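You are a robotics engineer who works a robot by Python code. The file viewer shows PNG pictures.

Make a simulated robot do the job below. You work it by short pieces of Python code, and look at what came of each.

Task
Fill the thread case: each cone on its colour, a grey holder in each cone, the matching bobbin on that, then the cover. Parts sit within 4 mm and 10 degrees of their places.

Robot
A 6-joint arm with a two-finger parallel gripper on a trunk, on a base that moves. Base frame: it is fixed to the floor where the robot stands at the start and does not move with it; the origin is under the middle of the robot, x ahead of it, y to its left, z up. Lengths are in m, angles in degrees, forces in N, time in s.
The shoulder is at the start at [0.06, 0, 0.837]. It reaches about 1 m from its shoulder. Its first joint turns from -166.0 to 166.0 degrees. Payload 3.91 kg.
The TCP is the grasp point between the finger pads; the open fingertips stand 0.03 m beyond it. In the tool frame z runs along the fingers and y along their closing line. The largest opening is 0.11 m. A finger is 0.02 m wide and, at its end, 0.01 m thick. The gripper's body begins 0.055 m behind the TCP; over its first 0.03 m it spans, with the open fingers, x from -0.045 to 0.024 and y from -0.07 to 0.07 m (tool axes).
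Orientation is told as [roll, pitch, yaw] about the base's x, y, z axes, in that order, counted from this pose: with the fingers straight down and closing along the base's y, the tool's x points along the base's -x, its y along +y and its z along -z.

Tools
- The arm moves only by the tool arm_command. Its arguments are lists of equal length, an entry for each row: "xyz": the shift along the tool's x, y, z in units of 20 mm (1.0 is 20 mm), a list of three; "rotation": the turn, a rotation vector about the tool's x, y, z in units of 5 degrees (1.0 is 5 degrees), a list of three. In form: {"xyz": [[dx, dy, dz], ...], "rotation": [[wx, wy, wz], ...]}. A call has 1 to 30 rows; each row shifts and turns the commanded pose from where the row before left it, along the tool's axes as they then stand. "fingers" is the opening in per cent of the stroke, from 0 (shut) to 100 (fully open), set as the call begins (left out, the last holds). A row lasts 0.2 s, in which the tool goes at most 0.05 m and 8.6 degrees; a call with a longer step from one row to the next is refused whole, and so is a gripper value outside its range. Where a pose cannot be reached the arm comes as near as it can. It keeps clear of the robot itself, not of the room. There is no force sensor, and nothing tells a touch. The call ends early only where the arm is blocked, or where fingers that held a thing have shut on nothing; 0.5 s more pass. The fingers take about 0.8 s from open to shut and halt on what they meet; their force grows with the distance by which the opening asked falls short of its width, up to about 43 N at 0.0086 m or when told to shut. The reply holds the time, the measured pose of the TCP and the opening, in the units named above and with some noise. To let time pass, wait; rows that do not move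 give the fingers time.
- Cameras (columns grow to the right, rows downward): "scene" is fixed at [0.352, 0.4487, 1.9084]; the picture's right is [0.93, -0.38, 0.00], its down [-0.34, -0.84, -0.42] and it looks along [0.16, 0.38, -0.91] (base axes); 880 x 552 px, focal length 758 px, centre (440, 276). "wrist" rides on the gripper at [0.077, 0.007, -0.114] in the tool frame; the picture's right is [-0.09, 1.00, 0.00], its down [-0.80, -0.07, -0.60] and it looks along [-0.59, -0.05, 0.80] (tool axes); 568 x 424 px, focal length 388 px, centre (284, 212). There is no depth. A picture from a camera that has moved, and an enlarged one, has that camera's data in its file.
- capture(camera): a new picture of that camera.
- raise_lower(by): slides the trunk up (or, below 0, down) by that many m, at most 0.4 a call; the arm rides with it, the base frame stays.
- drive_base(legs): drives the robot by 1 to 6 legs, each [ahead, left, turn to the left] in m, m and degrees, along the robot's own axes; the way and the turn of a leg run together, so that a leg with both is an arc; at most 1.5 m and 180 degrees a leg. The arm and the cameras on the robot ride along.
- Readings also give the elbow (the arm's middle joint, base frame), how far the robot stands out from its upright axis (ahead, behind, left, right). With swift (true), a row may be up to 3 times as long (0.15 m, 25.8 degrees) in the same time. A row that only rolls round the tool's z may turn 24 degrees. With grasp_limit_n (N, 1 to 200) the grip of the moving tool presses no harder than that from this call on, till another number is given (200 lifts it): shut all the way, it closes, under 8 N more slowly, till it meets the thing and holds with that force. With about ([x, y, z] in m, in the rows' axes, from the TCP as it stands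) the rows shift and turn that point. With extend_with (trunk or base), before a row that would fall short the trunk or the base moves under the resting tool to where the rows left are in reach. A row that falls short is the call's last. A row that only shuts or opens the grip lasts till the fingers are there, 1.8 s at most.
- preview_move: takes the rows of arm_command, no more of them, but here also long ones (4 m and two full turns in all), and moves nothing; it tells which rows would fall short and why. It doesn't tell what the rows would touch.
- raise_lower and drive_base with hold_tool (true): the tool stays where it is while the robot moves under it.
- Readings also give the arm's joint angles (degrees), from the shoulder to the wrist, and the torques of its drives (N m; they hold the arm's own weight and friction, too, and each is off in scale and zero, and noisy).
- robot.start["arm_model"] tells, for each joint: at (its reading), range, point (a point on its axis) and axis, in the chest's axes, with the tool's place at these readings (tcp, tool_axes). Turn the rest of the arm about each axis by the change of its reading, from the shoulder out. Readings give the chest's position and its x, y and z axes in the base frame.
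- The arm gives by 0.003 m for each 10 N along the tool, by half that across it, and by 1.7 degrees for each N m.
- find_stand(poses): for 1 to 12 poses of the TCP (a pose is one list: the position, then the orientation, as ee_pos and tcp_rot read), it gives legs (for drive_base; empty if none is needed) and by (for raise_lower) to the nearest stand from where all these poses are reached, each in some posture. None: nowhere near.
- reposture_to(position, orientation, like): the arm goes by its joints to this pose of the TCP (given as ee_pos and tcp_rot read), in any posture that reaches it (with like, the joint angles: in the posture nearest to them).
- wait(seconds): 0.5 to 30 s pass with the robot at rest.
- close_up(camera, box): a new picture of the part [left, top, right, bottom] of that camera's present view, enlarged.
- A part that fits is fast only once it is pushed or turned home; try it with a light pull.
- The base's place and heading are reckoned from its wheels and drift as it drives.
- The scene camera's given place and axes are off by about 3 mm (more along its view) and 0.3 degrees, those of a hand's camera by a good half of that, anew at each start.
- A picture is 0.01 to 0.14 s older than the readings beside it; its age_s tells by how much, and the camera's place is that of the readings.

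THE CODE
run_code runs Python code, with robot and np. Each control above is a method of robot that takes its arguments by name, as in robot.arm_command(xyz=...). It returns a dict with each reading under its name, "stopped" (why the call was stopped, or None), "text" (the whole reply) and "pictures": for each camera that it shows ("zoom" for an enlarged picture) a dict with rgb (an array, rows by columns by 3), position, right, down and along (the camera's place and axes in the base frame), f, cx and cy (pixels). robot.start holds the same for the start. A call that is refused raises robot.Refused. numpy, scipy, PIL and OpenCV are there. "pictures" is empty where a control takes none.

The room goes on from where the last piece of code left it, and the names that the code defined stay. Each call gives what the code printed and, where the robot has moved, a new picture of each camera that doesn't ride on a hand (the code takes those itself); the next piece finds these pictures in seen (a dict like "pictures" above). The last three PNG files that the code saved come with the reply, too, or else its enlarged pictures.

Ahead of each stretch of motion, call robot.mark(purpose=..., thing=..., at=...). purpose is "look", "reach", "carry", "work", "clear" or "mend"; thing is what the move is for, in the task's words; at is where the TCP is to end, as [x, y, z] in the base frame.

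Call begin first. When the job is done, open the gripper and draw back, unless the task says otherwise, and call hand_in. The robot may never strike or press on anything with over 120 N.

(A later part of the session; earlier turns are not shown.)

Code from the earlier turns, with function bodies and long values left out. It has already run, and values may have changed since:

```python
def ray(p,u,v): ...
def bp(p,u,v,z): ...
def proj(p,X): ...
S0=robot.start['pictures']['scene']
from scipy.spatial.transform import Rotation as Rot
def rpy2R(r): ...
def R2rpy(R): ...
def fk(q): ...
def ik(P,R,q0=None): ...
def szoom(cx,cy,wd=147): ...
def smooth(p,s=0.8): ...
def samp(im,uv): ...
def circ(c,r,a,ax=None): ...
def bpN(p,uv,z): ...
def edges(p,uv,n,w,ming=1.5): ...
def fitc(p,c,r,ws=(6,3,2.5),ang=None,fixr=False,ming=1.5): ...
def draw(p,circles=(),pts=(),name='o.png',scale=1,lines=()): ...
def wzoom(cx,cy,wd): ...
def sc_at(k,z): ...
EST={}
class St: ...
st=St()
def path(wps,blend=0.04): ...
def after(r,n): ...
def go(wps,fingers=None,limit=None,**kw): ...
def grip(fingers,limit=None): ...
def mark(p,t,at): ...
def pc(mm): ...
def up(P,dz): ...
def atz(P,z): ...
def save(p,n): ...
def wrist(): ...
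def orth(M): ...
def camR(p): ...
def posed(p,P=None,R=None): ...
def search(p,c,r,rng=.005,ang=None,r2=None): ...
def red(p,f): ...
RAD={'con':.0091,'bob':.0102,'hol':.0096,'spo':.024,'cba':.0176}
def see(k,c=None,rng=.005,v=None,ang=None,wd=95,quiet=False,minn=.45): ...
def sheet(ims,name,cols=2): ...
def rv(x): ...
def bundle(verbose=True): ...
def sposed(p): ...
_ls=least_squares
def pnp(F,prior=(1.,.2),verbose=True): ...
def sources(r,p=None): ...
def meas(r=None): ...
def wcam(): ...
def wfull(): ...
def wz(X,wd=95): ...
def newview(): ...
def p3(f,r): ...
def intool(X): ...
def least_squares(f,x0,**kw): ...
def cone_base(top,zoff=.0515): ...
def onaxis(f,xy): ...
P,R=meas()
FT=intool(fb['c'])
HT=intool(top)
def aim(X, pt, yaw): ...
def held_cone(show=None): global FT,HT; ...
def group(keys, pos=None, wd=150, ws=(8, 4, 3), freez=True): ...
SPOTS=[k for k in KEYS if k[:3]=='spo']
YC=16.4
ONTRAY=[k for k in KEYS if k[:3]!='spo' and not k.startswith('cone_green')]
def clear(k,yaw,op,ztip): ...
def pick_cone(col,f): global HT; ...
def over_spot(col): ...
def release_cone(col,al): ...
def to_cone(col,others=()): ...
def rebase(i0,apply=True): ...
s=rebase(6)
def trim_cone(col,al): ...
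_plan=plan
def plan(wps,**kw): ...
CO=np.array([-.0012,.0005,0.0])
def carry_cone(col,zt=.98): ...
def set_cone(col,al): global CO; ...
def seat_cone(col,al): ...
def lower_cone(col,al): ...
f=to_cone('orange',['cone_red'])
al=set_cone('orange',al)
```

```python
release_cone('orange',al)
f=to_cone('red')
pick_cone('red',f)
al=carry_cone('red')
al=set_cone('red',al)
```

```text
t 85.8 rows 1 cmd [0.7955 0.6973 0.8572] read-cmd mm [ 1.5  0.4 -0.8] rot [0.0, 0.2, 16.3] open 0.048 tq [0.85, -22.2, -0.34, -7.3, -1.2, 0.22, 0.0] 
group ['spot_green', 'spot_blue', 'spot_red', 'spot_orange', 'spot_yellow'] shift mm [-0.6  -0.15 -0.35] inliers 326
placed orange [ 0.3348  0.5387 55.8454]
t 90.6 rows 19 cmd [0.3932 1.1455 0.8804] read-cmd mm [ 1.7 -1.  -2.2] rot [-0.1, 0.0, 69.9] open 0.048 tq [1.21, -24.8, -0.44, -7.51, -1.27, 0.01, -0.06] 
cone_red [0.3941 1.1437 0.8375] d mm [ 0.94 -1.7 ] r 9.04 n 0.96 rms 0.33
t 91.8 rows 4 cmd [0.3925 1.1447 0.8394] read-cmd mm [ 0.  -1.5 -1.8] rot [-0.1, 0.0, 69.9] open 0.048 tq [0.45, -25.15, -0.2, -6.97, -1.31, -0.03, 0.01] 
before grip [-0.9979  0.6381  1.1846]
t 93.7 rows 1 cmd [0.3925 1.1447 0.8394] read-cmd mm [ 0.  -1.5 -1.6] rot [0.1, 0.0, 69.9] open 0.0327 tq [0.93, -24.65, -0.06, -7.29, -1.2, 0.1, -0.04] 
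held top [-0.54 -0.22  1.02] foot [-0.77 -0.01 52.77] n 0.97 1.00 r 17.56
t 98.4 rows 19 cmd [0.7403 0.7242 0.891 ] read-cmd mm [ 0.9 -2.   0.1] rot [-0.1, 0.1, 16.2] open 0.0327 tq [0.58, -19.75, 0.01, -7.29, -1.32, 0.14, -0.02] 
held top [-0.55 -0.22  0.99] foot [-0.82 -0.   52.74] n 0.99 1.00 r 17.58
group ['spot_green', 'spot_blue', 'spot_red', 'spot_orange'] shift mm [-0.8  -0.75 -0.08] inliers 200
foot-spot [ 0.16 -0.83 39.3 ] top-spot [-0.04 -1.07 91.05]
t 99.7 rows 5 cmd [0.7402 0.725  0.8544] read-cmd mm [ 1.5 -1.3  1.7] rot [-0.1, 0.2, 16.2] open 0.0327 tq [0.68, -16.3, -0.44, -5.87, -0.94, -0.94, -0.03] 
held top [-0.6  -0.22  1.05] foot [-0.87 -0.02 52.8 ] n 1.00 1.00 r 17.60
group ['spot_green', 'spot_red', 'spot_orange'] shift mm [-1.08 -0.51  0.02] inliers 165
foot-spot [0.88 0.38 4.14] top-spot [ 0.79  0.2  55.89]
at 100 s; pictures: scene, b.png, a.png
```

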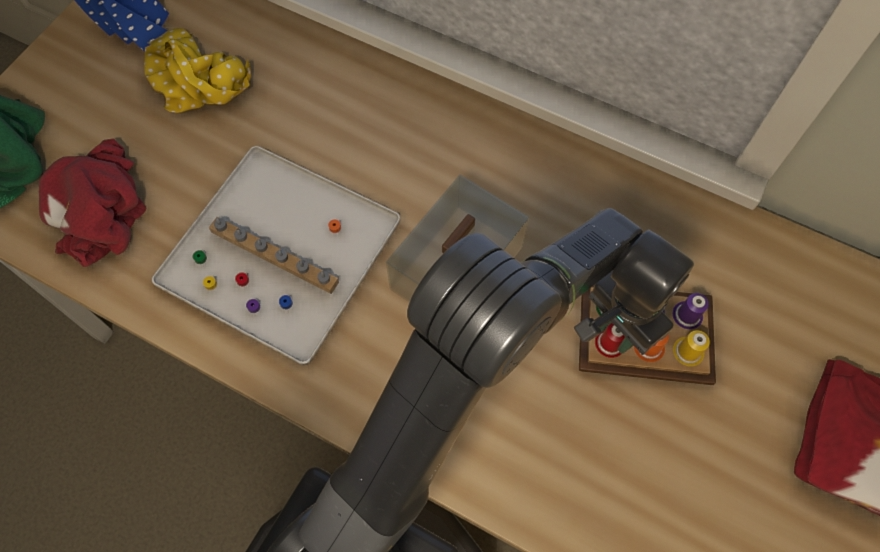

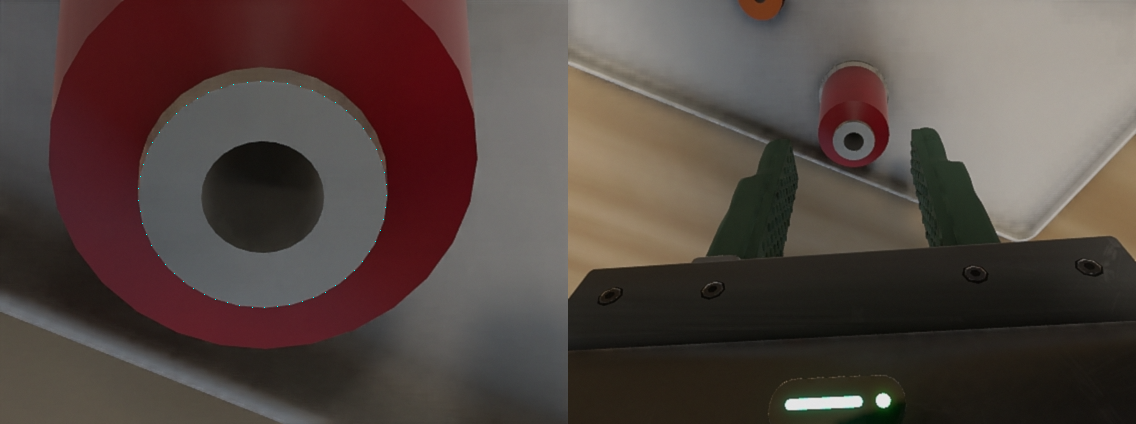

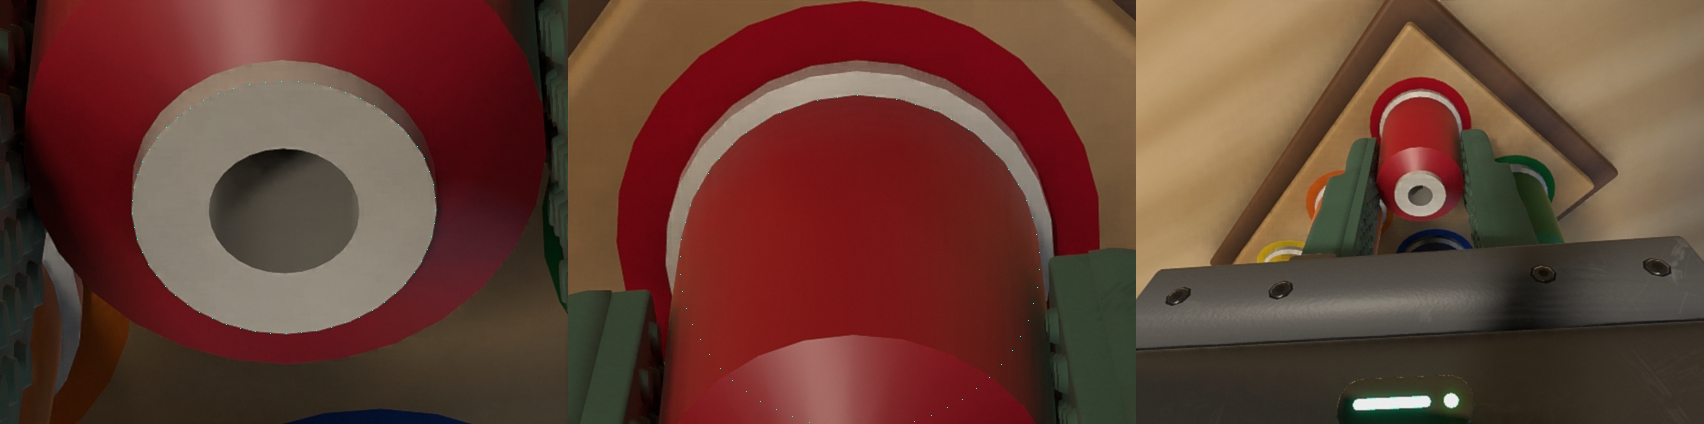

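```python
release_cone('red',al)
bundle()
for k in ONTRAY:
    print(k,[(y,clear(k,y,.034,.802 if k[:3]=='hol' else .7835)) for y in (40,55,70,85,95,110)])
YH=95
g=EST['hol5'].copy();mark('reach','grey holder',up(g,.022))
go([atz(st.P,.885),atz(st.P,.96),atz(g,.96),up(g,.055)],yaw=YH,blend=[0,(.04,.09),(.08,.06)],turn=(.08,.9))
v=newview();f=see('hol5',v=v)
for k in ['hol4','bob_blue','bob_orange']: see(k,v=v,minn=.75)
c=p3(f,RAD['hol']);p=f['p']
sheet([draw(p,circles=[(c,RAD['hol']),(up(c,-.010),RAD['hol']),(c,.0028),(up(c,.014),.0028),(up(c,.016),.0016)],name=None),p,wfull()],'a.png',3)
```

```text
t 100.5 rows 1 cmd [0.7402 0.725  0.8544] read-cmd mm [ 2.9 -0.7 -2.3] rot [-0.2, 0.3, 16.3] open 0.048 tq [1.16, -21.19, -0.26, -6.36, -1.12, -0.03, -0.04] 
group ['spot_green', 'spot_red', 'spot_orange'] shift mm [-1.03 -0.36 -0.64] inliers 169
placed red [ 0.6808  0.2161 55.9717]
s [ 0.83  9.14  1.13 -0.13 -0.03  0.69] +- [2.27 1.63 1.22 0.08 0.1  0.06]
c [-0.4  -0.03  0.55  0.15 -0.05  0.09] +- [0.22 0.27 0.36 0.08 0.07 0.05]
tilt [ 0.02 -0.03] +- [0.08 0.07]
tip [-0.29 -0.01] +- [0.08 0.3 ]
z [837.53 793.1  810.55 799.28] +- [0.49 0.5  0.49 0.7 ]
r [ 9.03 10.18  9.52 23.92] +- [0.02 0.02 0.02 0.04]
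views [[-0.32 -0.28 -0.6  -0.01 -0.01 -0.03]
 [ 0.59  0.79 -0.39 -0.   -0.01  0.02]
 [-1.13  0.29 -0.81  0.    0.    0.01]
 [-0.12  0.03 -0.02 -0.    0.    0.01]
 [ 0.39 -0.56  2.11 -0.01 -0.02 -0.01]
 [-0.55  1.13 -0.01  0.01  0.   -0.  ]]
rms [0.14 0.12 0.39] tips [ 0.  -0.2  0.3 -0.5 -0.5 -0.   0.7  0.9] []
bob_orange [(40, (np.float64(73.9), 'hol4')), (55, (np.float64(65.1), 'hol3')), (70, (np.float64(58.2), 'hol3')), (85, (np.float64(53.9), 'hol4')), (95, (np.float64(49.7), 'hol4')), (110, (np.float64(46.5), 'hol4'))]
bob_red [(40, (np.float64(13.4), 'bob_purple')), (55, (np.float64(11.3), 'bob_yellow')), (70, (np.float64(13.2), 'bob_yellow')), (85, (np.float64(12.7), 'bob_yellow')), (95, (np.float64(11.4), 'bob_yellow')), (110, (np.float64(11.9), 'hol2'))]
bob_purple [(40, (np.float64(13.4), 'bob_red')), (55, (np.float64(11.3), 'bob_blue')), (70, (np.float64(13.2), 'bob_blue')), (85, (np.float64(12.7), 'bob_blue')), (95, (np.float64(11.4), 'bob_blue')), (110, (np.float64(13.1), 'bob_blue'))]
bob_blue [(40, (np.float64(13.4), 'bob_purple')), (55, (np.float64(11.3), 'bob_purple')), (70, (np.float64(13.2), 'bob_purple')), (85, (np.float64(12.7), 'bob_purple')), (95, (np.float64(11.4), 'bob_purple')), (110, (np.float64(12.5), 'hol4'))]
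bob_green [(40, (np.float64(13.4), 'bob_yellow')), (55, (np.float64(19.0), 'bob_yellow')), (70, (np.float64(25.7), 'bob_yellow')), (85, (np.float64(19.7), 'hol0')), (95, (np.float64(14.9), 'hol0')), (110, (np.float64(12.0), 'hol0'))]
bob_yellow [(40, (np.float64(13.4), 'bob_green')), (55, (np.float64(11.3), 'bob_red')), (70, (np.float64(13.2), 'bob_red')), (85, (np.float64(12.7), 'bob_red')), (95, (np.float64(11.4), 'bob_red')), (110, (np.float64(13.1), 'bob_red'))]
hol0 [(40, (np.float64(0.1), 'hol1')), (55, (np.float64(-1.3), 'hol1')), (70, (np.float64(1.5), 'hol1')), (85, (np.float64(7.6), 'hol1')), (95, (np.float64(12.1), 'hol1')), (110, (np.float64(16.9), 'hol1'))]
hol1 [(40, (np.float64(0.1), 'hol0')), (55, (np.float64(-1.3), 'hol2')), (70, (np.float64(1.5), 'hol0')), (85, (np.float64(7.6), 'hol0')), (95, (np.float64(12.1), 'hol0')), (110, (np.float64(16.9), 'hol0'))]
hol2 [(40, (np.float64(0.1), 'hol1')), (55, (np.float64(-1.3), 'hol1')), (70, (np.float64(1.5), 'hol1')), (85, (np.float64(7.6), 'hol3')), (95, (np.float64(12.1), 'hol1')), (110, (np.float64(16.9), 'hol1'))]
hol3 [(40, (np.float64(0.1), 'hol4')), (55, (np.float64(-1.3), 'hol4')), (70, (np.float64(1.5), 'hol4')), (85, (np.float64(7.6), 'hol4')), (95, (np.float64(12.1), 'hol4')), (110, (np.float64(16.9), 'hol4'))]
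hol4 [(40, (np.float64(0.1), 'hol3')), (55, (np.float64(-1.3), 'hol3')), (70, (np.float64(1.5), 'hol3')), (85, (np.float64(7.6), 'hol3')), (95, (np.float64(12.1), 'hol3')), (110, (np.float64(16.9), 'hol3'))]
hol5 [(40, (np.float64(0.1), 'hol4')), (55, (np.float64(-1.2), 'hol4')), (70, (np.float64(1.6), 'hol4')), (85, (np.float64(7.6), 'hol4')), (95, (np.float64(12.1), 'hol4')), (110, (np.float64(17.0), 'hol4'))]
t 104.7 rows 16 cmd [0.3645 0.9894 0.8656] read-cmd mm [ 2.7  2.5 -1.9] rot [0.0, 0.2, 94.9] open 0.048 tq [1.04, -17.71, -0.32, -5.87, -1.02, 0.18, -0.12] 
hol5 [0.3651 0.9889 0.8106] d mm [ 0.5  -0.35] r 9.43 n 0.91 rms 0.38
hol4 [0.3395 1.0193 0.8106] d mm [ 0.72 -0.63] r 9.44 n 0.62 rms 0.43
bob_blue [0.2957 0.9787 0.7932] d mm [ 0.97 -0.28] r 10.11 n 0.97 rms 0.30
bob_orange [0.4108 1.0802 0.7931] d mm [-0.03 -1.11] r 10.00 n 0.38 rms 0.47
at 105 s; pictures: scene, a.png
```

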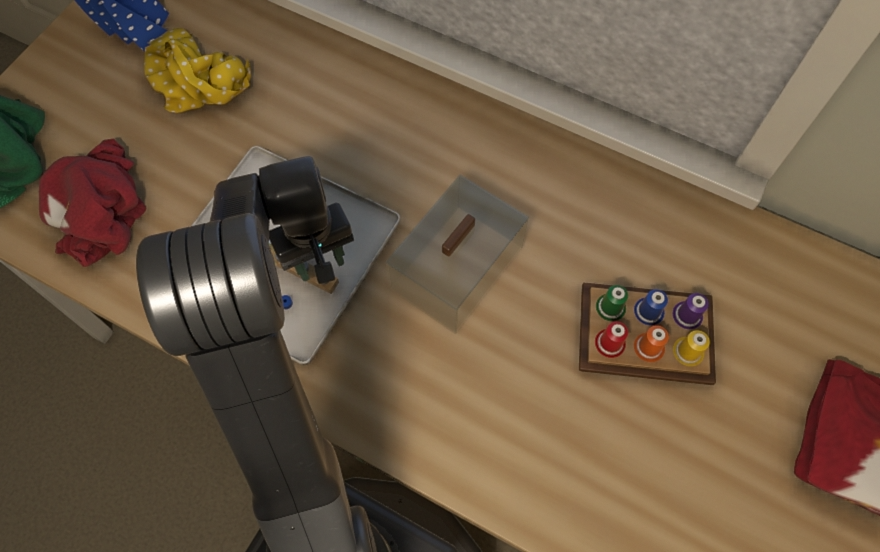

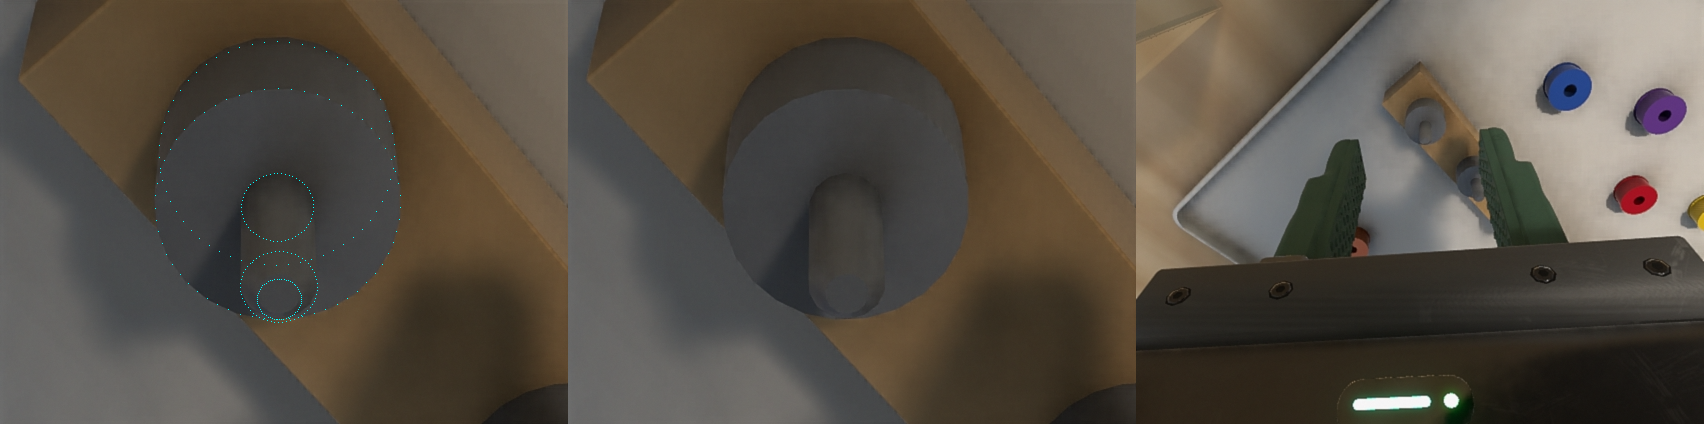

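```python
COLS=['green','blue','purple','yellow','orange','red']
Zc=sposed(szoom(652,327,165));cs=[]
for col in COLS:
    s_=EST['spot_'+col];fs=fitc(Zc,s_,RAD['spo'],ws=(4,2.5,2),fixr=True)
    ft=fitc(Zc,search(Zc,up(s_,.0557),RAD['con'],.003,r2=.0044),.0044,ws=(3,2));cs+=[(ft['c'],ft['r']),(fs['c'],fs['r'])]
    EST['conP_'+col]=ft['c'];print(col,'spot moved',((fs['c']-s_)*1000).round(2),'top',((ft['c']-s_)*1000).round(2),round(ft['r']*1000,2))
draw(Zc,circles=cs,name='b.png')
def descend_on(k,f,zin,yaw,name,op=34,tol=(.003,.0025)):
    r=RAD[k[:3]];c=p3(f,r);assert f['n']>.7 and abs(f['r']/r-1)<.025
    T=aim(c,np.array([0,0,zin]),yaw);mark('reach',name,T)
    go([atz(T,st.P[2]-.008),T],vmax=.07,blend=.005,fingers=pc(op),slow1=(.004,.03))
    f=see(k,c=c,quiet=True);q=intool(p3(f,r));print('before grip',(q*1000).round(2),'n %.2f'%f['n'])
    assert f['n']>.6 and abs(q[0])<tol[0] and abs(q[1])<tol[1] and abs(q[2]-zin)<.0025
    return f,q
f,q=descend_on('hol5',f,.0218,YH,'grey holder')
grip(0,limit=20);ONTRAY.remove('hol5')
P,R=meas();f2=see('hol5',c=P+R@(q*[1,0,1]),rng=.002);HT=intool(p3(f2,RAD['hol']));print(HT*1000)
sheet([f,f2,wfull()],'a.png',3)
```

```text
green spot moved [0.03 0.04 0.  ] top [ 0.32  0.53 55.7 ] 4.38
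blue spot moved [0.05 0.07 0.  ] top [-0.42  0.05 55.7 ] 4.38
purple spot moved [0.05 0.02 0.  ] top [ 0.22  0.07 55.7 ] 4.37
yellow spot moved [0.03 0.03 0.  ] top [-0.37 -0.05 55.7 ] 4.38
orange spot moved [0.   0.04 0.  ] top [ 0.3   0.71 55.7 ] 4.38
red spot moved [0.06 0.06 0.  ] top [ 0.62  0.4  55.7 ] 4.37
t 106.0 rows 4 cmd [0.3625 0.987  0.8328] read-cmd mm [ 0.1 -0.3 -0.6] rot [0.0, 0.0, 94.8] open 0.0345 tq [0.6, -17.08, -0.4, -5.13, -0.88, 0.24, -0.05] 
before grip [-3.03 -0.98 21.85] n 0.85
Traceback (most recent call last):
  File "code31", line 16, in <module>
    f,q=descend_on('hol5',f,.0218,YH,'grey holder')
        ~~~~~~~~~~^^^^^^^^^^^^^^^^^^^^^^^^^^^^^^^^^
  File "code31", line 14, in descend_on
    assert f['n']>.6 and abs(q[0])<tol[0] and abs(q[1])<tol[1] and abs(q[2]-zin)<.0025
           ^^^^^^^^^^^^^^^^^^^^^^^^^^^^^^^^^^^^^^^^^^^^^^^^^^^^^^^^^^^^^^^^^^^^^^^^^^^
AssertionError
at 106 s; pictures: scene, b.png
```

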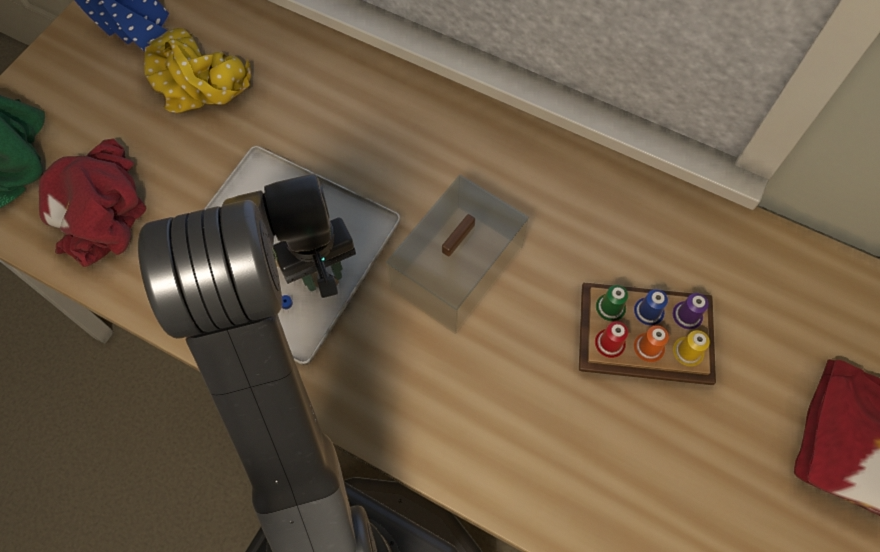

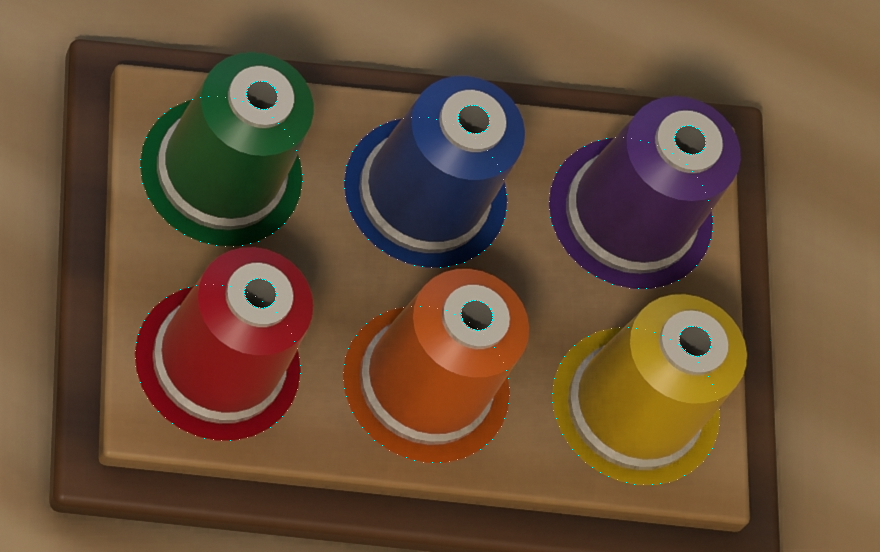

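```python
go([st.P+st.R@np.array([-.0028,-.0008,0])],vmax=.03)
P,R=meas();f=see('hol5',c=P+R@[0,0,.0218]);q=intool(p3(f,RAD['hol']));print(q*1000)
grip(0,limit=20);ONTRAY.remove('hol5')
P,R=meas();f2=see('hol5',c=P+R@(q*[1,0,1]),rng=.002);HT=intool(p3(f2,RAD['hol']));print(HT*1000)
assert .016<st.last['opening']<.0205
c=EST['conP_green'];T=up(c,.011+.018+.015)-rpy2R([0,0,YC])@HT+CO
mark('carry','grey holder',up(T,-.033))
go([up(st.P,.03),atz(st.P,.975),atz(T,.975),up(T,.02),T],yaw=YC,blend=[0,(.055,.08),(.08,.02),0],turn=(.1,.85),slow0=(.018,.06),slow1=(.006,.05))
P,R=meas();f3=see('hol5',c=P+R@HT,rng=.002);HT=intool(p3(f3,RAD['hol']));print(HT*1000)
f4=see('conP_green');print((p3(f3,RAD['hol'])-p3(f4,RAD['con']))*1000)
sheet([f,f2,f3,f4,wfull()],'a.png',3)
Z=sposed(szoom(*proj(sposed(S0),up(c,.02)),100));save(Z,'b.png')
```

```text
t 106.5 rows 1 cmd [0.3631 0.9899 0.8328] read-cmd mm [-0.6 -0.3  0.1] rot [0.0, 0.1, 94.8] open 0.0346 tq [1.35, -17.74, -0.36, -5.32, -0.97, 0.18, -0.06] 
hol5 [0.3632 0.9894 0.8111] d mm [ 0.65 -0.23] r 9.48 n 0.92 rms 0.41
[ 0.0072 -0.6599 22.2862]
t 108.1 rows 1 cmd [0.3631 0.9899 0.8328] read-cmd mm [-1.1 -0.5  0.3] rot [-0.2, 0.1, 94.9] open 0.0174 tq [0.2, -16.83, -0.29, -5.33, -0.71, 0.2, -0.03] 
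hol5 [0.3622 0.9894 0.8108] d mm [0.07 0.02] r 9.53 n 0.76 rms 0.55
[ 0.1139 -0.0563 22.0642]
t 112.6 rows 17 cmd [0.7693 0.7786 0.921 ] read-cmd mm [-0.6  2.  -0.9] rot [0.0, 0.0, 16.5] open 0.0174 tq [0.59, -21.88, -0.31, -7.37, -1.4, -0.04, -0.03] 
hol5 [0.7686 0.7805 0.898 ] d mm [-0.01 -0.02] r 9.52 n 0.70 rms 0.49
[ 0.1326 -0.0702 22.0558]
conP_green [0.7697 0.7779 0.8549] d mm [-1.17  0.35] r 9.00 n 0.74 rms 0.28
[-1.3057  2.5397 43.6479]
at 113 s; pictures: scene, a.png, b.png
```

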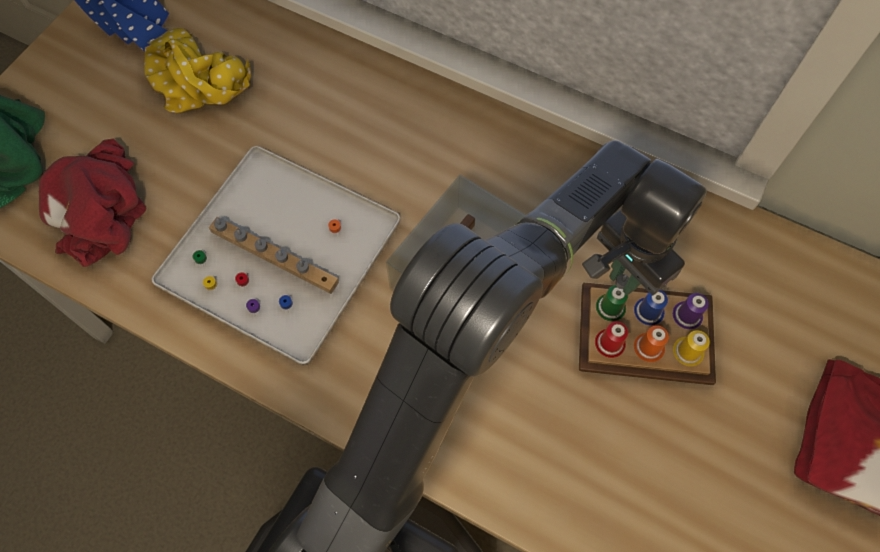

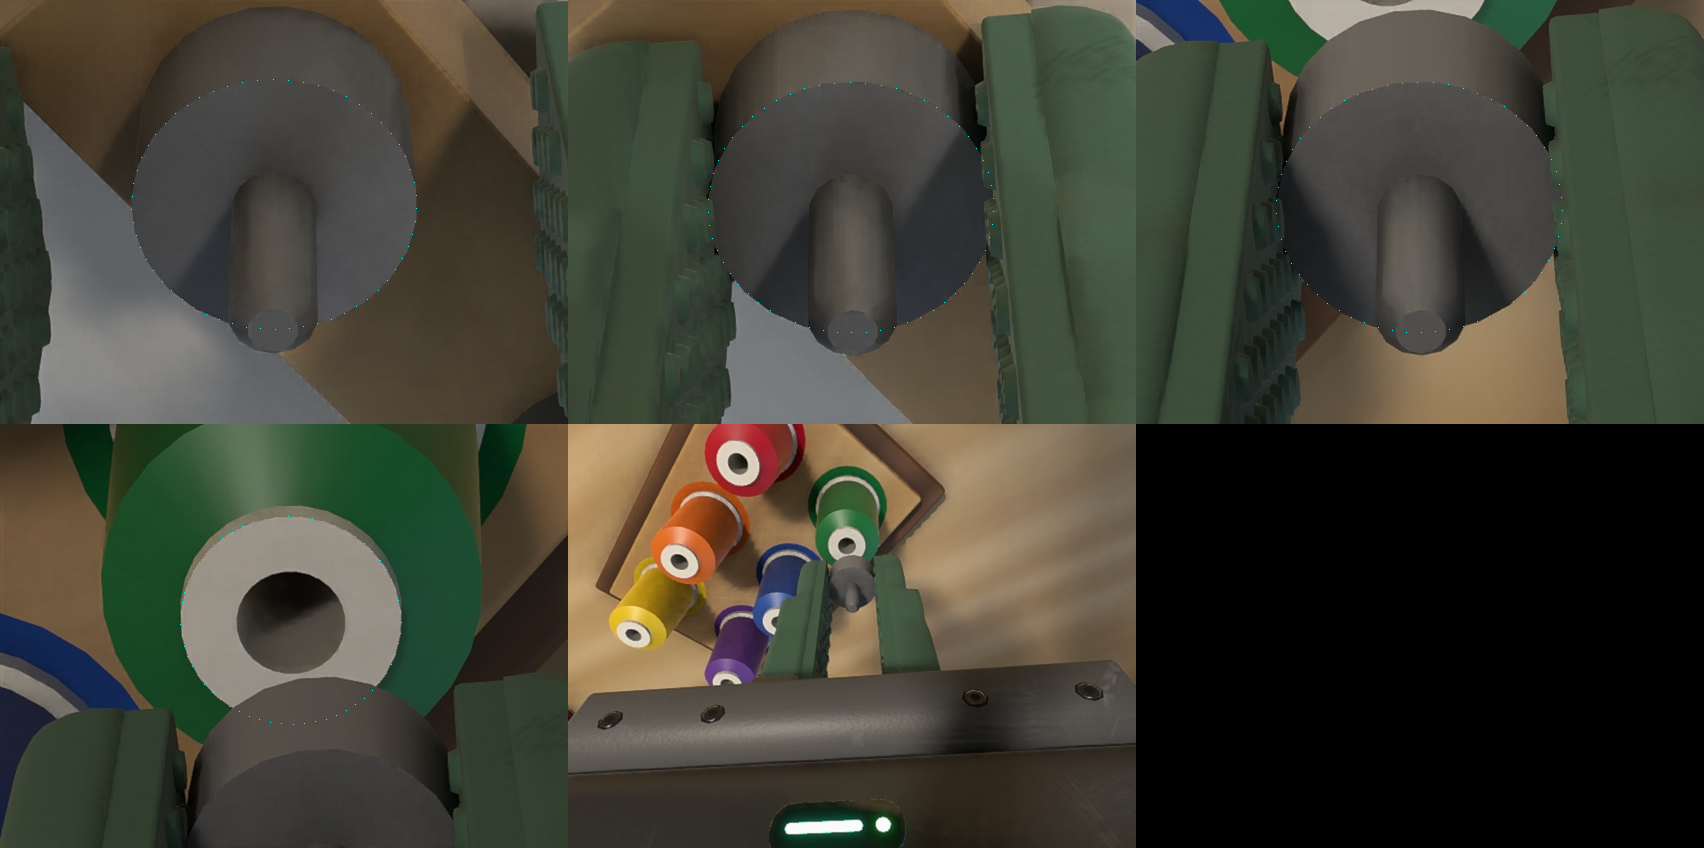

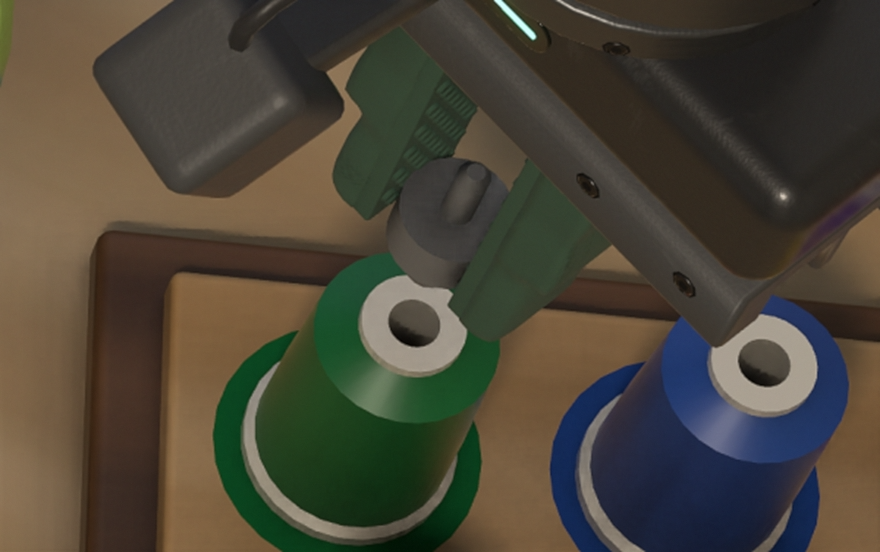

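```python
FREE=list(COLS);RH=0.00438
def fit2(p,c,radii,ws=(5,3,2.5),zs=.5,ming=2,ang=None):
    # 3-D centre from several coaxial rims [(dz,r)], z held to c by a prior of zs mm
    a=np.linspace(0,2*np.pi,120,endpoint=False) if ang is None else np.radians(ang);d=np.zeros(3)
    for w in ws:
        Es=[]
        for dz,r in radii:
            cc=up(c+d,dz);uv=proj(p,circ(cc,r,a));t=proj(p,circ(cc,r,a+1e-3))-uv;n=np.c_[t[:,1],-t[:,0]];n/=np.linalg.norm(n,axis=1)[:,None]
            E,ok=edges(p,uv,n,w,ming);Es.append(E[ok])
        f=lambda x:np.r_[np.concatenate([(np.linalg.norm(bpN(p,E,c[2]+dz+x[2]/1000)-up(c,dz)-x/1000,axis=1)-r)*1.5e4 for (dz,r),E in zip(radii,Es) if len(E)]),np.full(20,x[2]/zs*.3)]
        s=_ls(f,d*1000,loss='cauchy',f_scale=.7);d=s.x/1000
    return c+d,int((np.abs(s.fun[:-20])<1.2).sum())
def over_cone(col):
    global HT
    P,R=meas();fh=see('hol_x',c=P+R@HT,rng=.0015,quiet=True)
    h,nh=fit2(fh['p'],fh['c'],[(0,RAD['hol']),(-HC,RAD['hol'])],ming=1);HT=intool(h)
    k='conP_'+col;p=wz(EST[k]);a0=np.degrees(np.arctan2(*(p['position']-EST[k])[[1,0]]))
    c=search(p,EST[k],RAD['con'],.004,ang=a0+np.linspace(-90,90,40));c,n=fit2(p,c,[(0,RAD['con']),(0,RH)],zs=2)
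    e=h-c;print('held',(HT*1000).round(2),nh,'cone d',((c-EST[k])*1000).round(2),n,'holder-cone',(e*1000).round(2))
    sheet([draw(fh['p'],circles=[(h,RAD['hol']),(up(h,-HC),RAD['hol']),(up(h,HP),.0015)],name=None),draw(p,circles=[(c,RAD['con']),(c,RH)],name=None),wfull()],'a.png',3)
    return e,c,n
h=p3(f3,RAD['hol']);p=f3['p'];a0=np.degrees(np.arctan2(*(p['position']-h)[[1,0]]))
fb=dict(fitc(p,up(h,-.011),RAD['hol'],ang=a0+np.linspace(-60,60,60),fixr=True),p=p);X,_=onaxis(fb,h);HC=(h-X)[2]
fp=dict(fitc(p,up(h,.0155),.0015,ws=(4,3,2)),p=p);X,rp=onaxis(fp,h);HP=(X-h)[2];print('collar',HC,'pin',HP,rp,(X-h)*1000)
e,c,n=over_cone('green')
T=st.P-[e[0],e[1],e[2]-.030];go([up(T,.004),T],vmax=.05,blend=.003)
e,c,n=over_cone('green')
def insert_holder(col,e):
    T=st.P-[e[0],e[1],e[2]-HC+.0012];mark('carry','grey holder',T)
    go([atz(T,st.P[2]-.002),T],vmax=.03,blend=.001,slow0=(.006,.022))
    global HT
    P,R=meas();fh=see('hol_x',c=P+R@HT,rng=.003,quiet=True)
    h,nh=fit2(fh['p'],fh['c'],[(0,RAD['hol']),(-HC,RAD['hol'])],ming=1,zs=2)
    d,ims,n=group(SPOTS);e=h-EST['conP_'+col]-d
    print('slip',((intool(h)-HT)*1000).round(2),'seat',(e*1000).round(2),'want z',HC*1000);HT=intool(h)
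    sheet([draw(fh['p'],circles=[(h,RAD['hol']),(up(h,HP),.0015)],name=None),wfull()],'b.png');return e
if np.hypot(*e[:2])<.001 and n>60: e=insert_holder('green',e)
```

```text
collar 0.01089587329764119 pin 0.015015432766121939 0.0016016086518210217 [-0.023   0.1145 15.0154]
held [ 0.14 -0.09 22.04] 144 cone d [-3.65 -0.05  4.46] 72 holder-cone [ 1.41  2.97 38.66]
t 113.5 rows 2 cmd [0.7678 0.7757 0.9124] read-cmd mm [-0.7  0.1 -0.1] rot [0.0, 0.0, 16.4] open 0.0174 tq [0.5, -21.57, -0.08, -7.7, -1.35, 0.09, -0.03] 
held [ 0.15 -0.09 22.03] 141 cone d [-1.96 -0.77  0.69] 65 holder-cone [-1.91 -1.13 34.64]
at 113 s; pictures: scene, a.png
```

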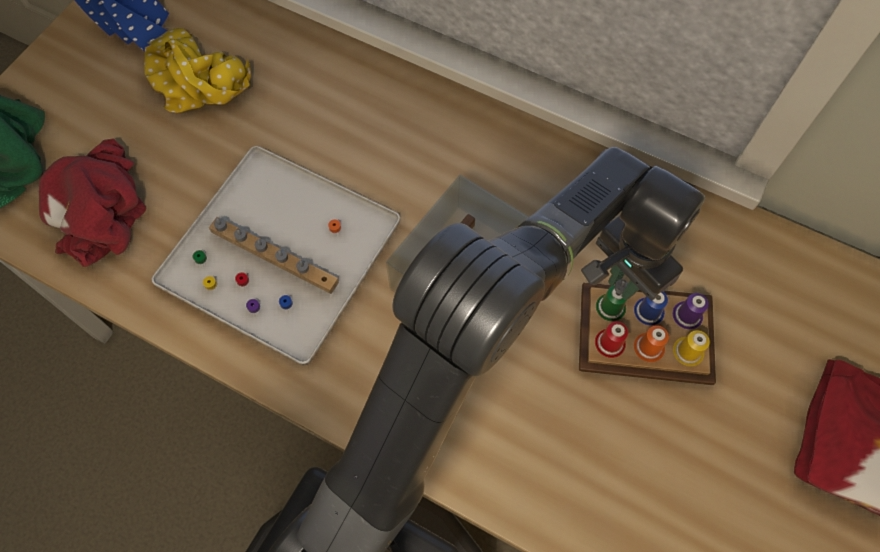

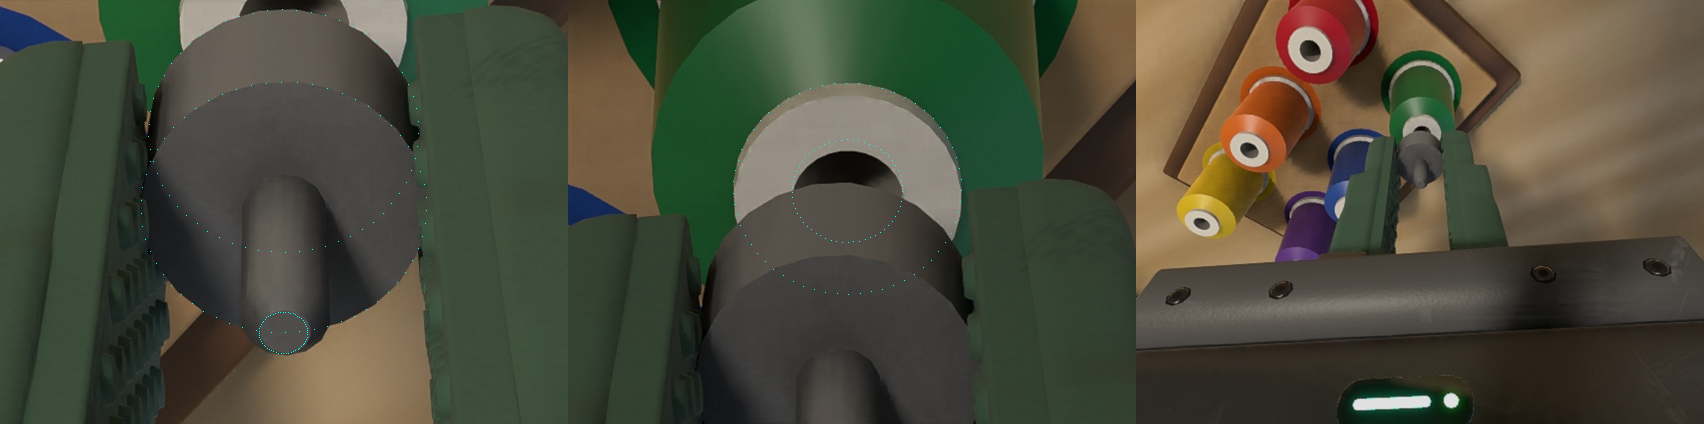

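```python
def search2(p,c,radii,rng=.004):
    im=smooth(p);a0=np.arctan2(*(p['position']-c)[[1,0]]);c=np.array(c,float)
    for rg,stp in ((rng,.00018),):
        g=np.arange(-rg,rg+1e-9,stp);D=np.array([[x,y,0] for x in g for y in g]);sc=0
        for dz,r,half in radii:
            a=a0+np.radians(np.linspace(-half,half,int(half/4)));cc=up(c,dz)
            i1=samp(im,proj(p,circ(cc,r-stp*1.1,a)[None]+D[:,None]));i2=samp(im,proj(p,circ(cc,r+stp*1.1,a)[None]+D[:,None]))
            sc=sc+np.sqrt(np.minimum(np.linalg.norm(i1-i2,axis=-1),40)).sum(1)
        c=c+D[sc.argmax()]
    return c
def fit3(p,c,radii,ws=(5,3,2.5),zs=2,ming=1.5):
    a0=np.arctan2(*(p['position']-c)[[1,0]]);d=np.zeros(3)
    for w in ws:
        Es=[]
        for dz,r,half in radii:
            a=a0+np.radians(np.arange(-half,half,3.))
            cc=up(c+d,dz);uv=proj(p,circ(cc,r,a));t=proj(p,circ(cc,r,a+1e-3))-uv;n=np.c_[t[:,1],-t[:,0]];n/=np.linalg.norm(n,axis=1)[:,None]
            E,ok=edges(p,uv,n,w,ming);Es.append(E[ok])
        parts=lambda x:[(np.linalg.norm(bpN(p,E,c[2]+dz+x[2]/1000)-up(c,dz)-x/1000,axis=1)-r)*1.5e4 if len(E) else np.zeros(0) for (dz,r,_),E in zip(radii,Es)]
        s=_ls(lambda x:np.r_[np.concatenate(parts(x)),np.full(20,x[2]/zs*.3)],d*1000,loss='cauchy',f_scale=.7);d=s.x/1000
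    return c+d,[int((np.abs(e)<1.2).sum()) for e in parts(s.x)]
def locate(c,radii,rng=.004,wd=110,zs=2,shift=.002):
    p=wz(c+meas()[1][:,0]*shift,wd);c,n=fit3(p,search2(p,c,radii,rng),radii,zs=zs)
    return c,n,draw(p,circles=[(up(c,dz),r) for dz,r,_ in radii],name=None),p
for col in ('orange','yellow','red'):
    f=see('conP_'+col,wd=130);c=p3(f,RAD['con']);p=f['p'];a0=np.degrees(np.arctan2(*(p['position']-c)[[1,0]]))
    g1=dict(fitc(p,up(c,-.0025),RAD['con'],ang=a0+np.linspace(-60,60,50),ws=(4,3),fixr=True),p=p)
    g2=dict(fitc(p,up(c,-.009),.0157,ws=(8,4,3)),p=p);g3=fitc(p,c,RH)
    print(col,(onaxis(g1,c)[0]-c)*1000,(onaxis(g2,c)[0]-c)*1000,onaxis(g2,c)[1],g2['n'],g3['r'])
CONE=[(0,RAD['con'],180),(0,RH,180),(-.0025,RAD['con'],60)]
HOLD=[(0,RAD['hol'],180),(-HC,RAD['hol'],70),(HP,.0016,180)]
c,n,im,p=locate(EST['conP_green'],CONE);P,R=meas();h,nh,im2,p2=locate(P+R@HT,HOLD,.002,shift=0)
d,ims,nn_=group(SPOTS)
print((c-EST['conP_green'])*1000,n,nh,intool(h)*1000,(h-c)*1000)
sheet([im,im2],'a.png')
```

```text
conP_orange [0.7952 0.6958 0.855 ] d mm [-0.72 -0.66] r 9.06 n 0.97 rms 0.18
orange [ 0.0031  0.005  -2.2968] [ 0.101   0.1615 -8.2932] 0.015310364637500238 0.15 0.0044256747971172725
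conP_yellow [0.8477 0.6669 0.855 ] d mm [-0.73 -0.7 ] r 9.05 n 0.97 rms 0.16
yellow [-0.0128 -0.0212 -2.2244] [-0.2308 -0.3815 -8.1994] 0.015714454081664275 0.1 0.004418498707221092
conP_red [0.7423 0.7236 0.855 ] d mm [-0.75 -0.61] r 9.07 n 0.96 rms 0.23
red [-0.0065 -0.0089 -2.5619] [-0.0026 -0.0036 -6.1445] 0.01597923737466846 0.975 0.004429191566313354
group ['spot_green', 'spot_blue', 'spot_purple', 'spot_red', 'spot_orange', 'spot_yellow'] shift mm [-0.88 -0.42 -0.03] inliers 346
[-0.9381 -0.5601  0.5075] [75, 53, 39] [80, 34, 80] [ 0.1925 -0.0315 21.9458] [-2.9908 -1.2967 34.9097]
at 113 s; pictures: a.png
```

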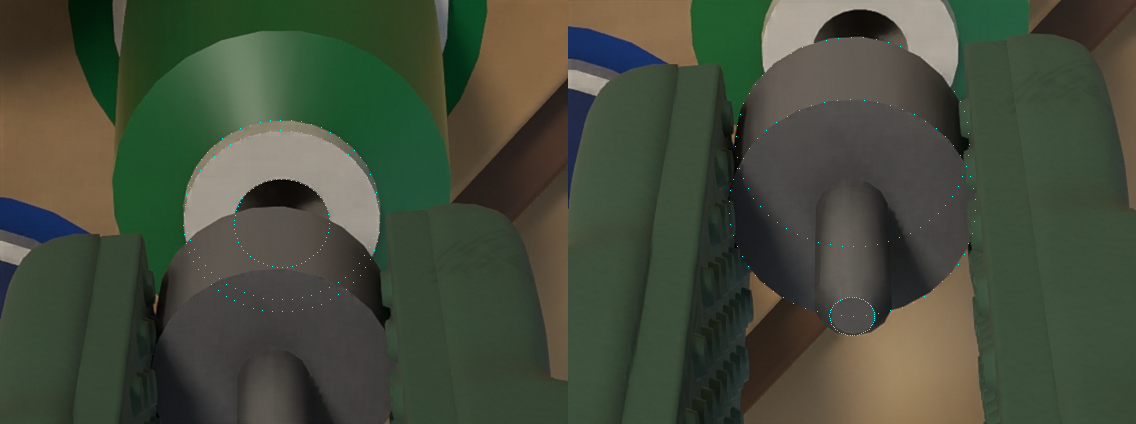

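```python
RH=.00441
CONE=[(0,RAD['con'],180),(0,RH,180),(-.0024,RAD['con'],60),(-.00614,.01598,100)]
def held(T,rng=.002):
    global HT
    P,R=meas();h,nh,im,p=locate(P+R@HT,T,rng,shift=0);sl=intool(h)-HT;HT=intool(h)
    return h,nh,im,sl
def over_cone(col):
    k='conP_'+col;h,nh,im2,sl=held(HOLD)
    c,n,im,p=locate(EST[k]+[-.001,0,0],CONE);e=h-c
    print('held',(HT*1000).round(2),nh,'cone d',((c-EST[k])*1000).round(2),n,'holder-cone',(e*1000).round(2))
    sheet([im,im2,wfull()],'a.png',3)
    assert n[0]>40 and n[1]>20 and n[3]>30 and nh[0]>45 and nh[1]>20
    return e
def seat_holder(col):
    h,nh,im,sl=held(HOLD,.003)
    d,ims,n=group(SPOTS);e=h-EST['conP_'+col]-d
    print('slip',(sl*1000).round(2),nh,'seat',(e*1000).round(2),'want z',round(HC*1000,1))
    sheet([im,wfull()],'b.png');return e
def insert_holder(col,e):
    T=st.P-[e[0],e[1],e[2]-HC+.0012];mark('carry','grey holder',T)
    go([atz(T,st.P[2]-.002),T],vmax=.03,blend=.001,slow0=(.006,.022))
    return seat_holder(col)
e=over_cone('green')
go([st.P-[e[0],e[1],e[2]-.030]],vmax=.03)
e=over_cone('green')
if np.hypot(*e[:2])<.001: e=insert_holder('green',e)
```

```text
held [ 0.17 -0.03 21.98] [79, 32, 73] cone d [-0.96 -0.56  0.57] [70, 54, 38, 64] holder-cone [-2.95 -1.29 34.8 ]
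t 114.3 rows 2 cmd [0.7708 0.777  0.9076] read-cmd mm [ 0.6 -1.2 -1. ] rot [0.0, 0.0, 16.4] open 0.0174 tq [0.69, -21.93, -0.26, -7.24, -1.34, 0.0, -0.03] 
held [ 0.16 -0.04 22.02] [79, 34, 80] cone d [-0.97 -1.24 -0.06] [77, 73, 40, 64] holder-cone [ 1.39 -0.61 29.71]
at 114 s; pictures: scene, a.png
```

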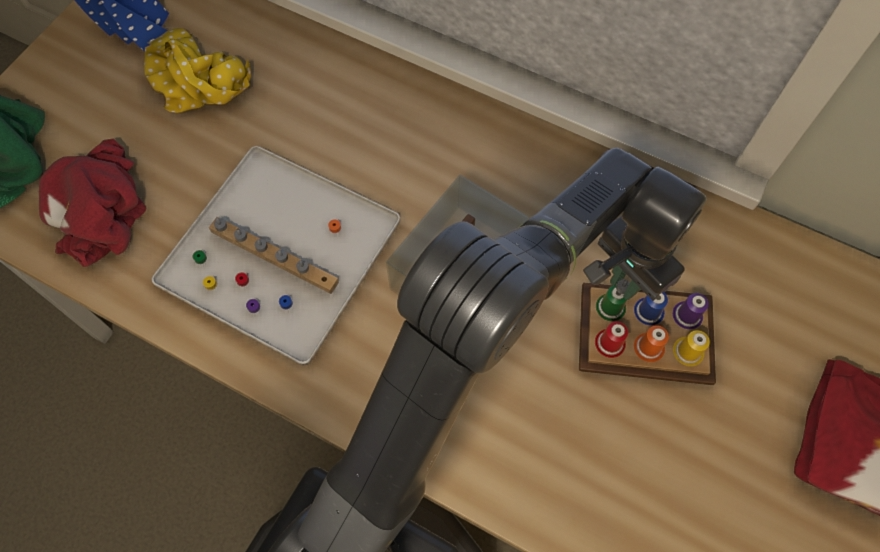

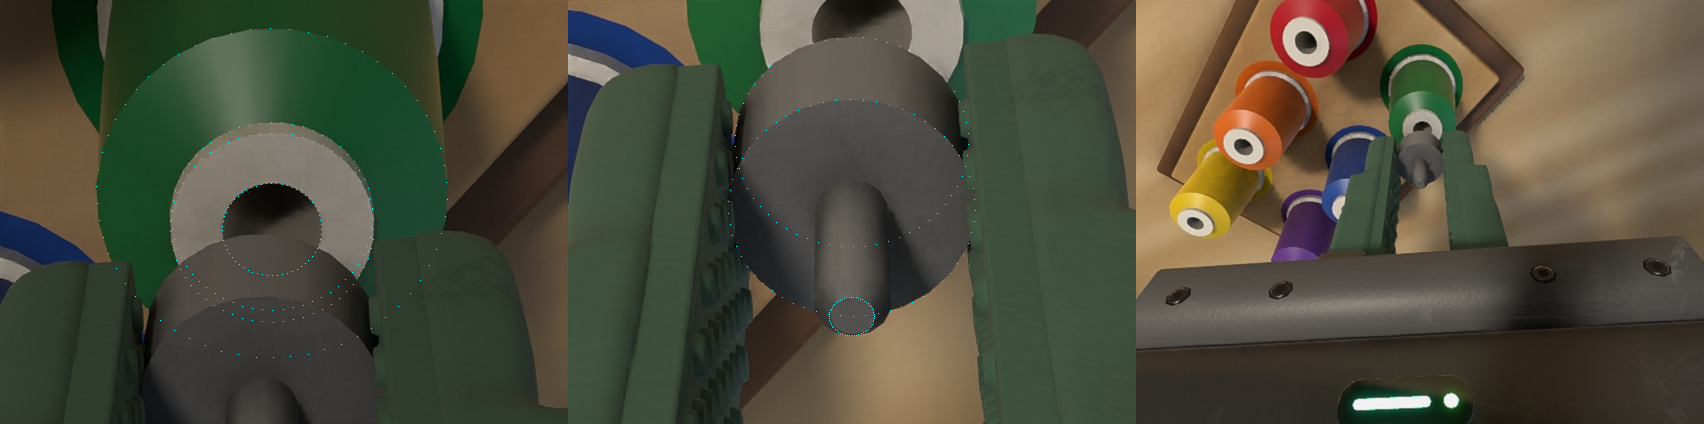

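```python
e=insert_holder('green',e*[.7,.6,1])
```

```text
t 115.4 rows 4 cmd [0.7699 0.7774 0.8876] read-cmd mm [-0.7 -0.9  1.3] rot [0.1, -0.1, 16.4] open 0.0174 tq [1.24, -20.29, -0.42, -6.77, -1.26, 0.11, -0.07] 
group ['spot_green', 'spot_blue', 'spot_red', 'spot_orange', 'spot_yellow'] shift mm [-1.41 -0.52  0.05] inliers 281
slip [-0.11 -0.03  0.19] [79, 39, 80] seat [-0.27 -0.6  11.71] want z 10.9
at 115 s; pictures: scene, b.png
```

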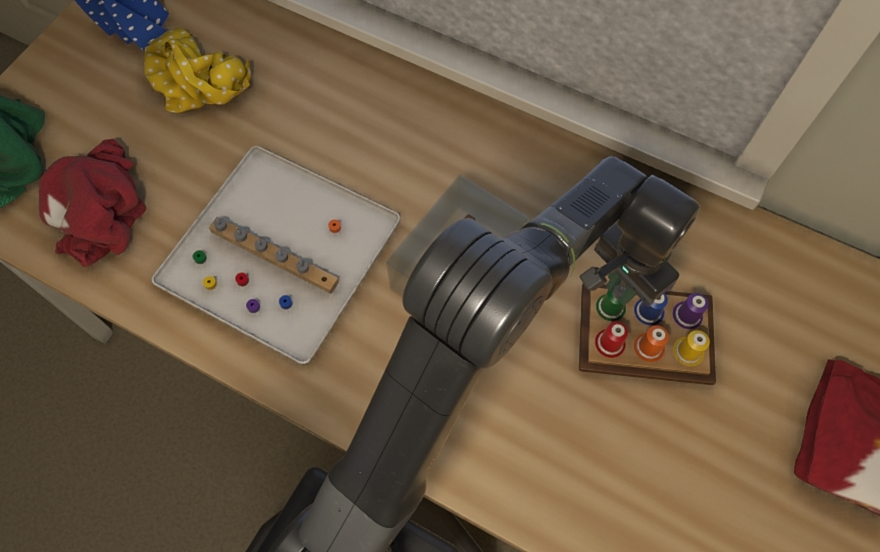

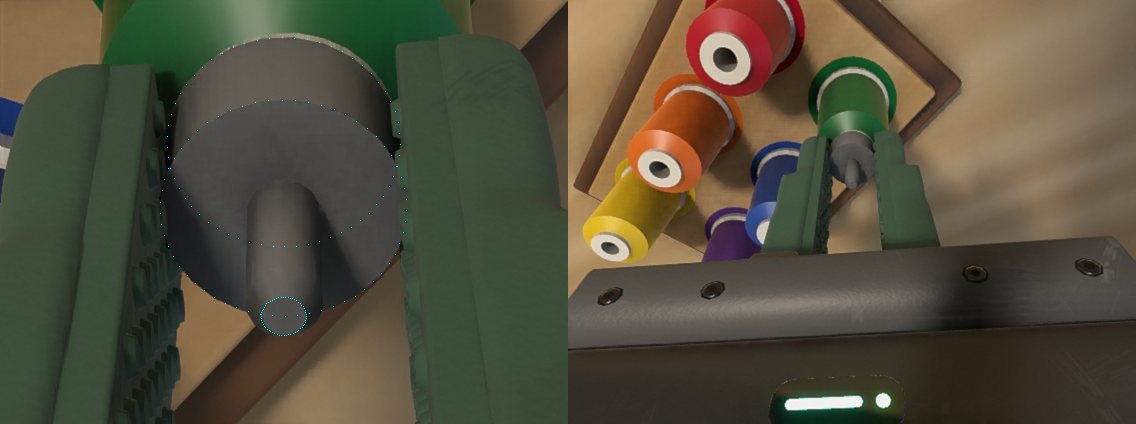

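```python
def release_holder(col,e):
    assert e[2]<HC+.002 and np.hypot(*e[:2])<.002
    mark('clear','grey holder',up(st.P,.04));grip(pc(34))
    e=seat_holder(col);EST['holP_'+col]=EST['conP_'+col]+e;assert e[2]<HC+.0016
def to_part(k,yaw,name,zt=.955,hz=.05):
    g=EST[k].copy();mark('reach',name,up(g,.022))
    go([up(st.P,.026),atz(st.P,max(zt,st.P[2]+.06)),atz(g,zt),up(g,hz+.025),up(g,hz)],yaw=yaw,blend=[0,(.03,.08),(.09,.035),0],turn=(.08,.85),slow1=(.004,.06))
def pick_small(k,T_,zin,yaw,name,limit=20):
    global HT
    c,n,im,p=locate(EST[k],T_,.005,shift=0,zs=4);print(k,'d',((c-EST[k])*1000).round(2),n,'in tool',(intool(c)*1000).round(2))
    sheet([im,wfull()],'c.png');assert n[0]>80 and abs(c[2]-EST[k][2])<.004
    T=aim(c,np.array([0,0,zin]),yaw);T[:2]=st.P[:2]+.75*(T-st.P)[:2];mark('reach',name,T)
    go([atz(T,st.P[2]-.008),T],vmax=.07,blend=.005,slow1=(.003,.035))
    c,n,im2,p=locate(c,T_,.004,shift=0,zs=4);q=intool(c);print('before grip',(q*1000).round(2),n)
    sheet([im,im2,wfull()],'c.png',3);HT=q*[1,0,1]
    assert n[0]>70 and abs(q[0])<.0035 and abs(q[1])<.002 and abs(q[2]-zin)<.0025
    grip(0,limit=limit);ONTRAY.remove(k);assert .0155<st.last['opening']<.0215
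    h,nh,im3,sl=held(T_);print('held',(HT*1000).round(2),nh);sheet([im,im2,im3],'c.png',3)
CO=np.array([-.0008,-.0002,0])
def carry_small(X,name,zt=.972):
    T=X-rpy2R([0,0,YC])@HT+CO;mark('carry',name,up(T,-.02))
    go([up(st.P,.025),atz(st.P,zt),atz(T,zt),up(T,.024),T],yaw=YC,blend=[0,(.055,.07),(.08,.02),0],turn=(.1,.85),slow0=(.012,.06),slow1=(.008,.04))
release_holder('green',e)
to_part('hol4',YH,'grey holder')
pick_small('hol4',HOLD,.0218,YH,'grey holder')
carry_small(up(EST['conP_blue'],.032),'grey holder')
e=over_cone('blue')
```

```text
t 116.1 rows 1 cmd [0.7699 0.7774 0.8876] read-cmd mm [-0.5  0.  -1.2] rot [0.1, 0.0, 16.4] open 0.0337 tq [0.76, -22.64, -0.49, -7.26, -1.39, -0.01, -0.05] 
group ['spot_green', 'spot_blue', 'spot_red', 'spot_orange', 'spot_yellow'] shift mm [-0.93  0.68 -0.13] inliers 299
slip [-0.19  0.2  -2.41] [104, 40, 101] seat [-0.42 -0.66 11.8 ] want z 10.9
t 119.8 rows 16 cmd [0.3388 1.02   0.8606] read-cmd mm [-0.9  0.2 -5.6] rot [0.0, 0.0, 95.1] open 0.0337 tq [0.52, -18.57, -0.38, -6.37, -1.04, 0.2, -0.02] 
hol4 d [-0.65  0.35 -0.36] [106, 47, 84] in tool [-0.1  -0.27 44.77]
t 121.4 rows 3 cmd [0.339  1.02   0.8376] read-cmd mm [ 0.1  1.2 -2.3] rot [0.0, 0.1, 95.1] open 0.0337 tq [1.19, -19.27, -0.56, -5.51, -1.01, 0.08, -0.08] 
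before grip [ 1.13  0.82 24.94] [78, 45, 80]
Traceback (most recent call last):
  File "code37", line 26, in <module>
    pick_small('hol4',HOLD,.0218,YH,'grey holder')
    ~~~~~~~~~~^^^^^^^^^^^^^^^^^^^^^^^^^^^^^^^^^^^^
  File "code37", line 17, in pick_small
    assert n[0]>70 and abs(q[0])<.0035 and abs(q[1])<.002 and abs(q[2]-zin)<.0025
           ^^^^^^^^^^^^^^^^^^^^^^^^^^^^^^^^^^^^^^^^^^^^^^^^^^^^^^^^^^^^^^^^^^^^^^
AssertionError
at 121 s; pictures: scene, b.png, c.png
```

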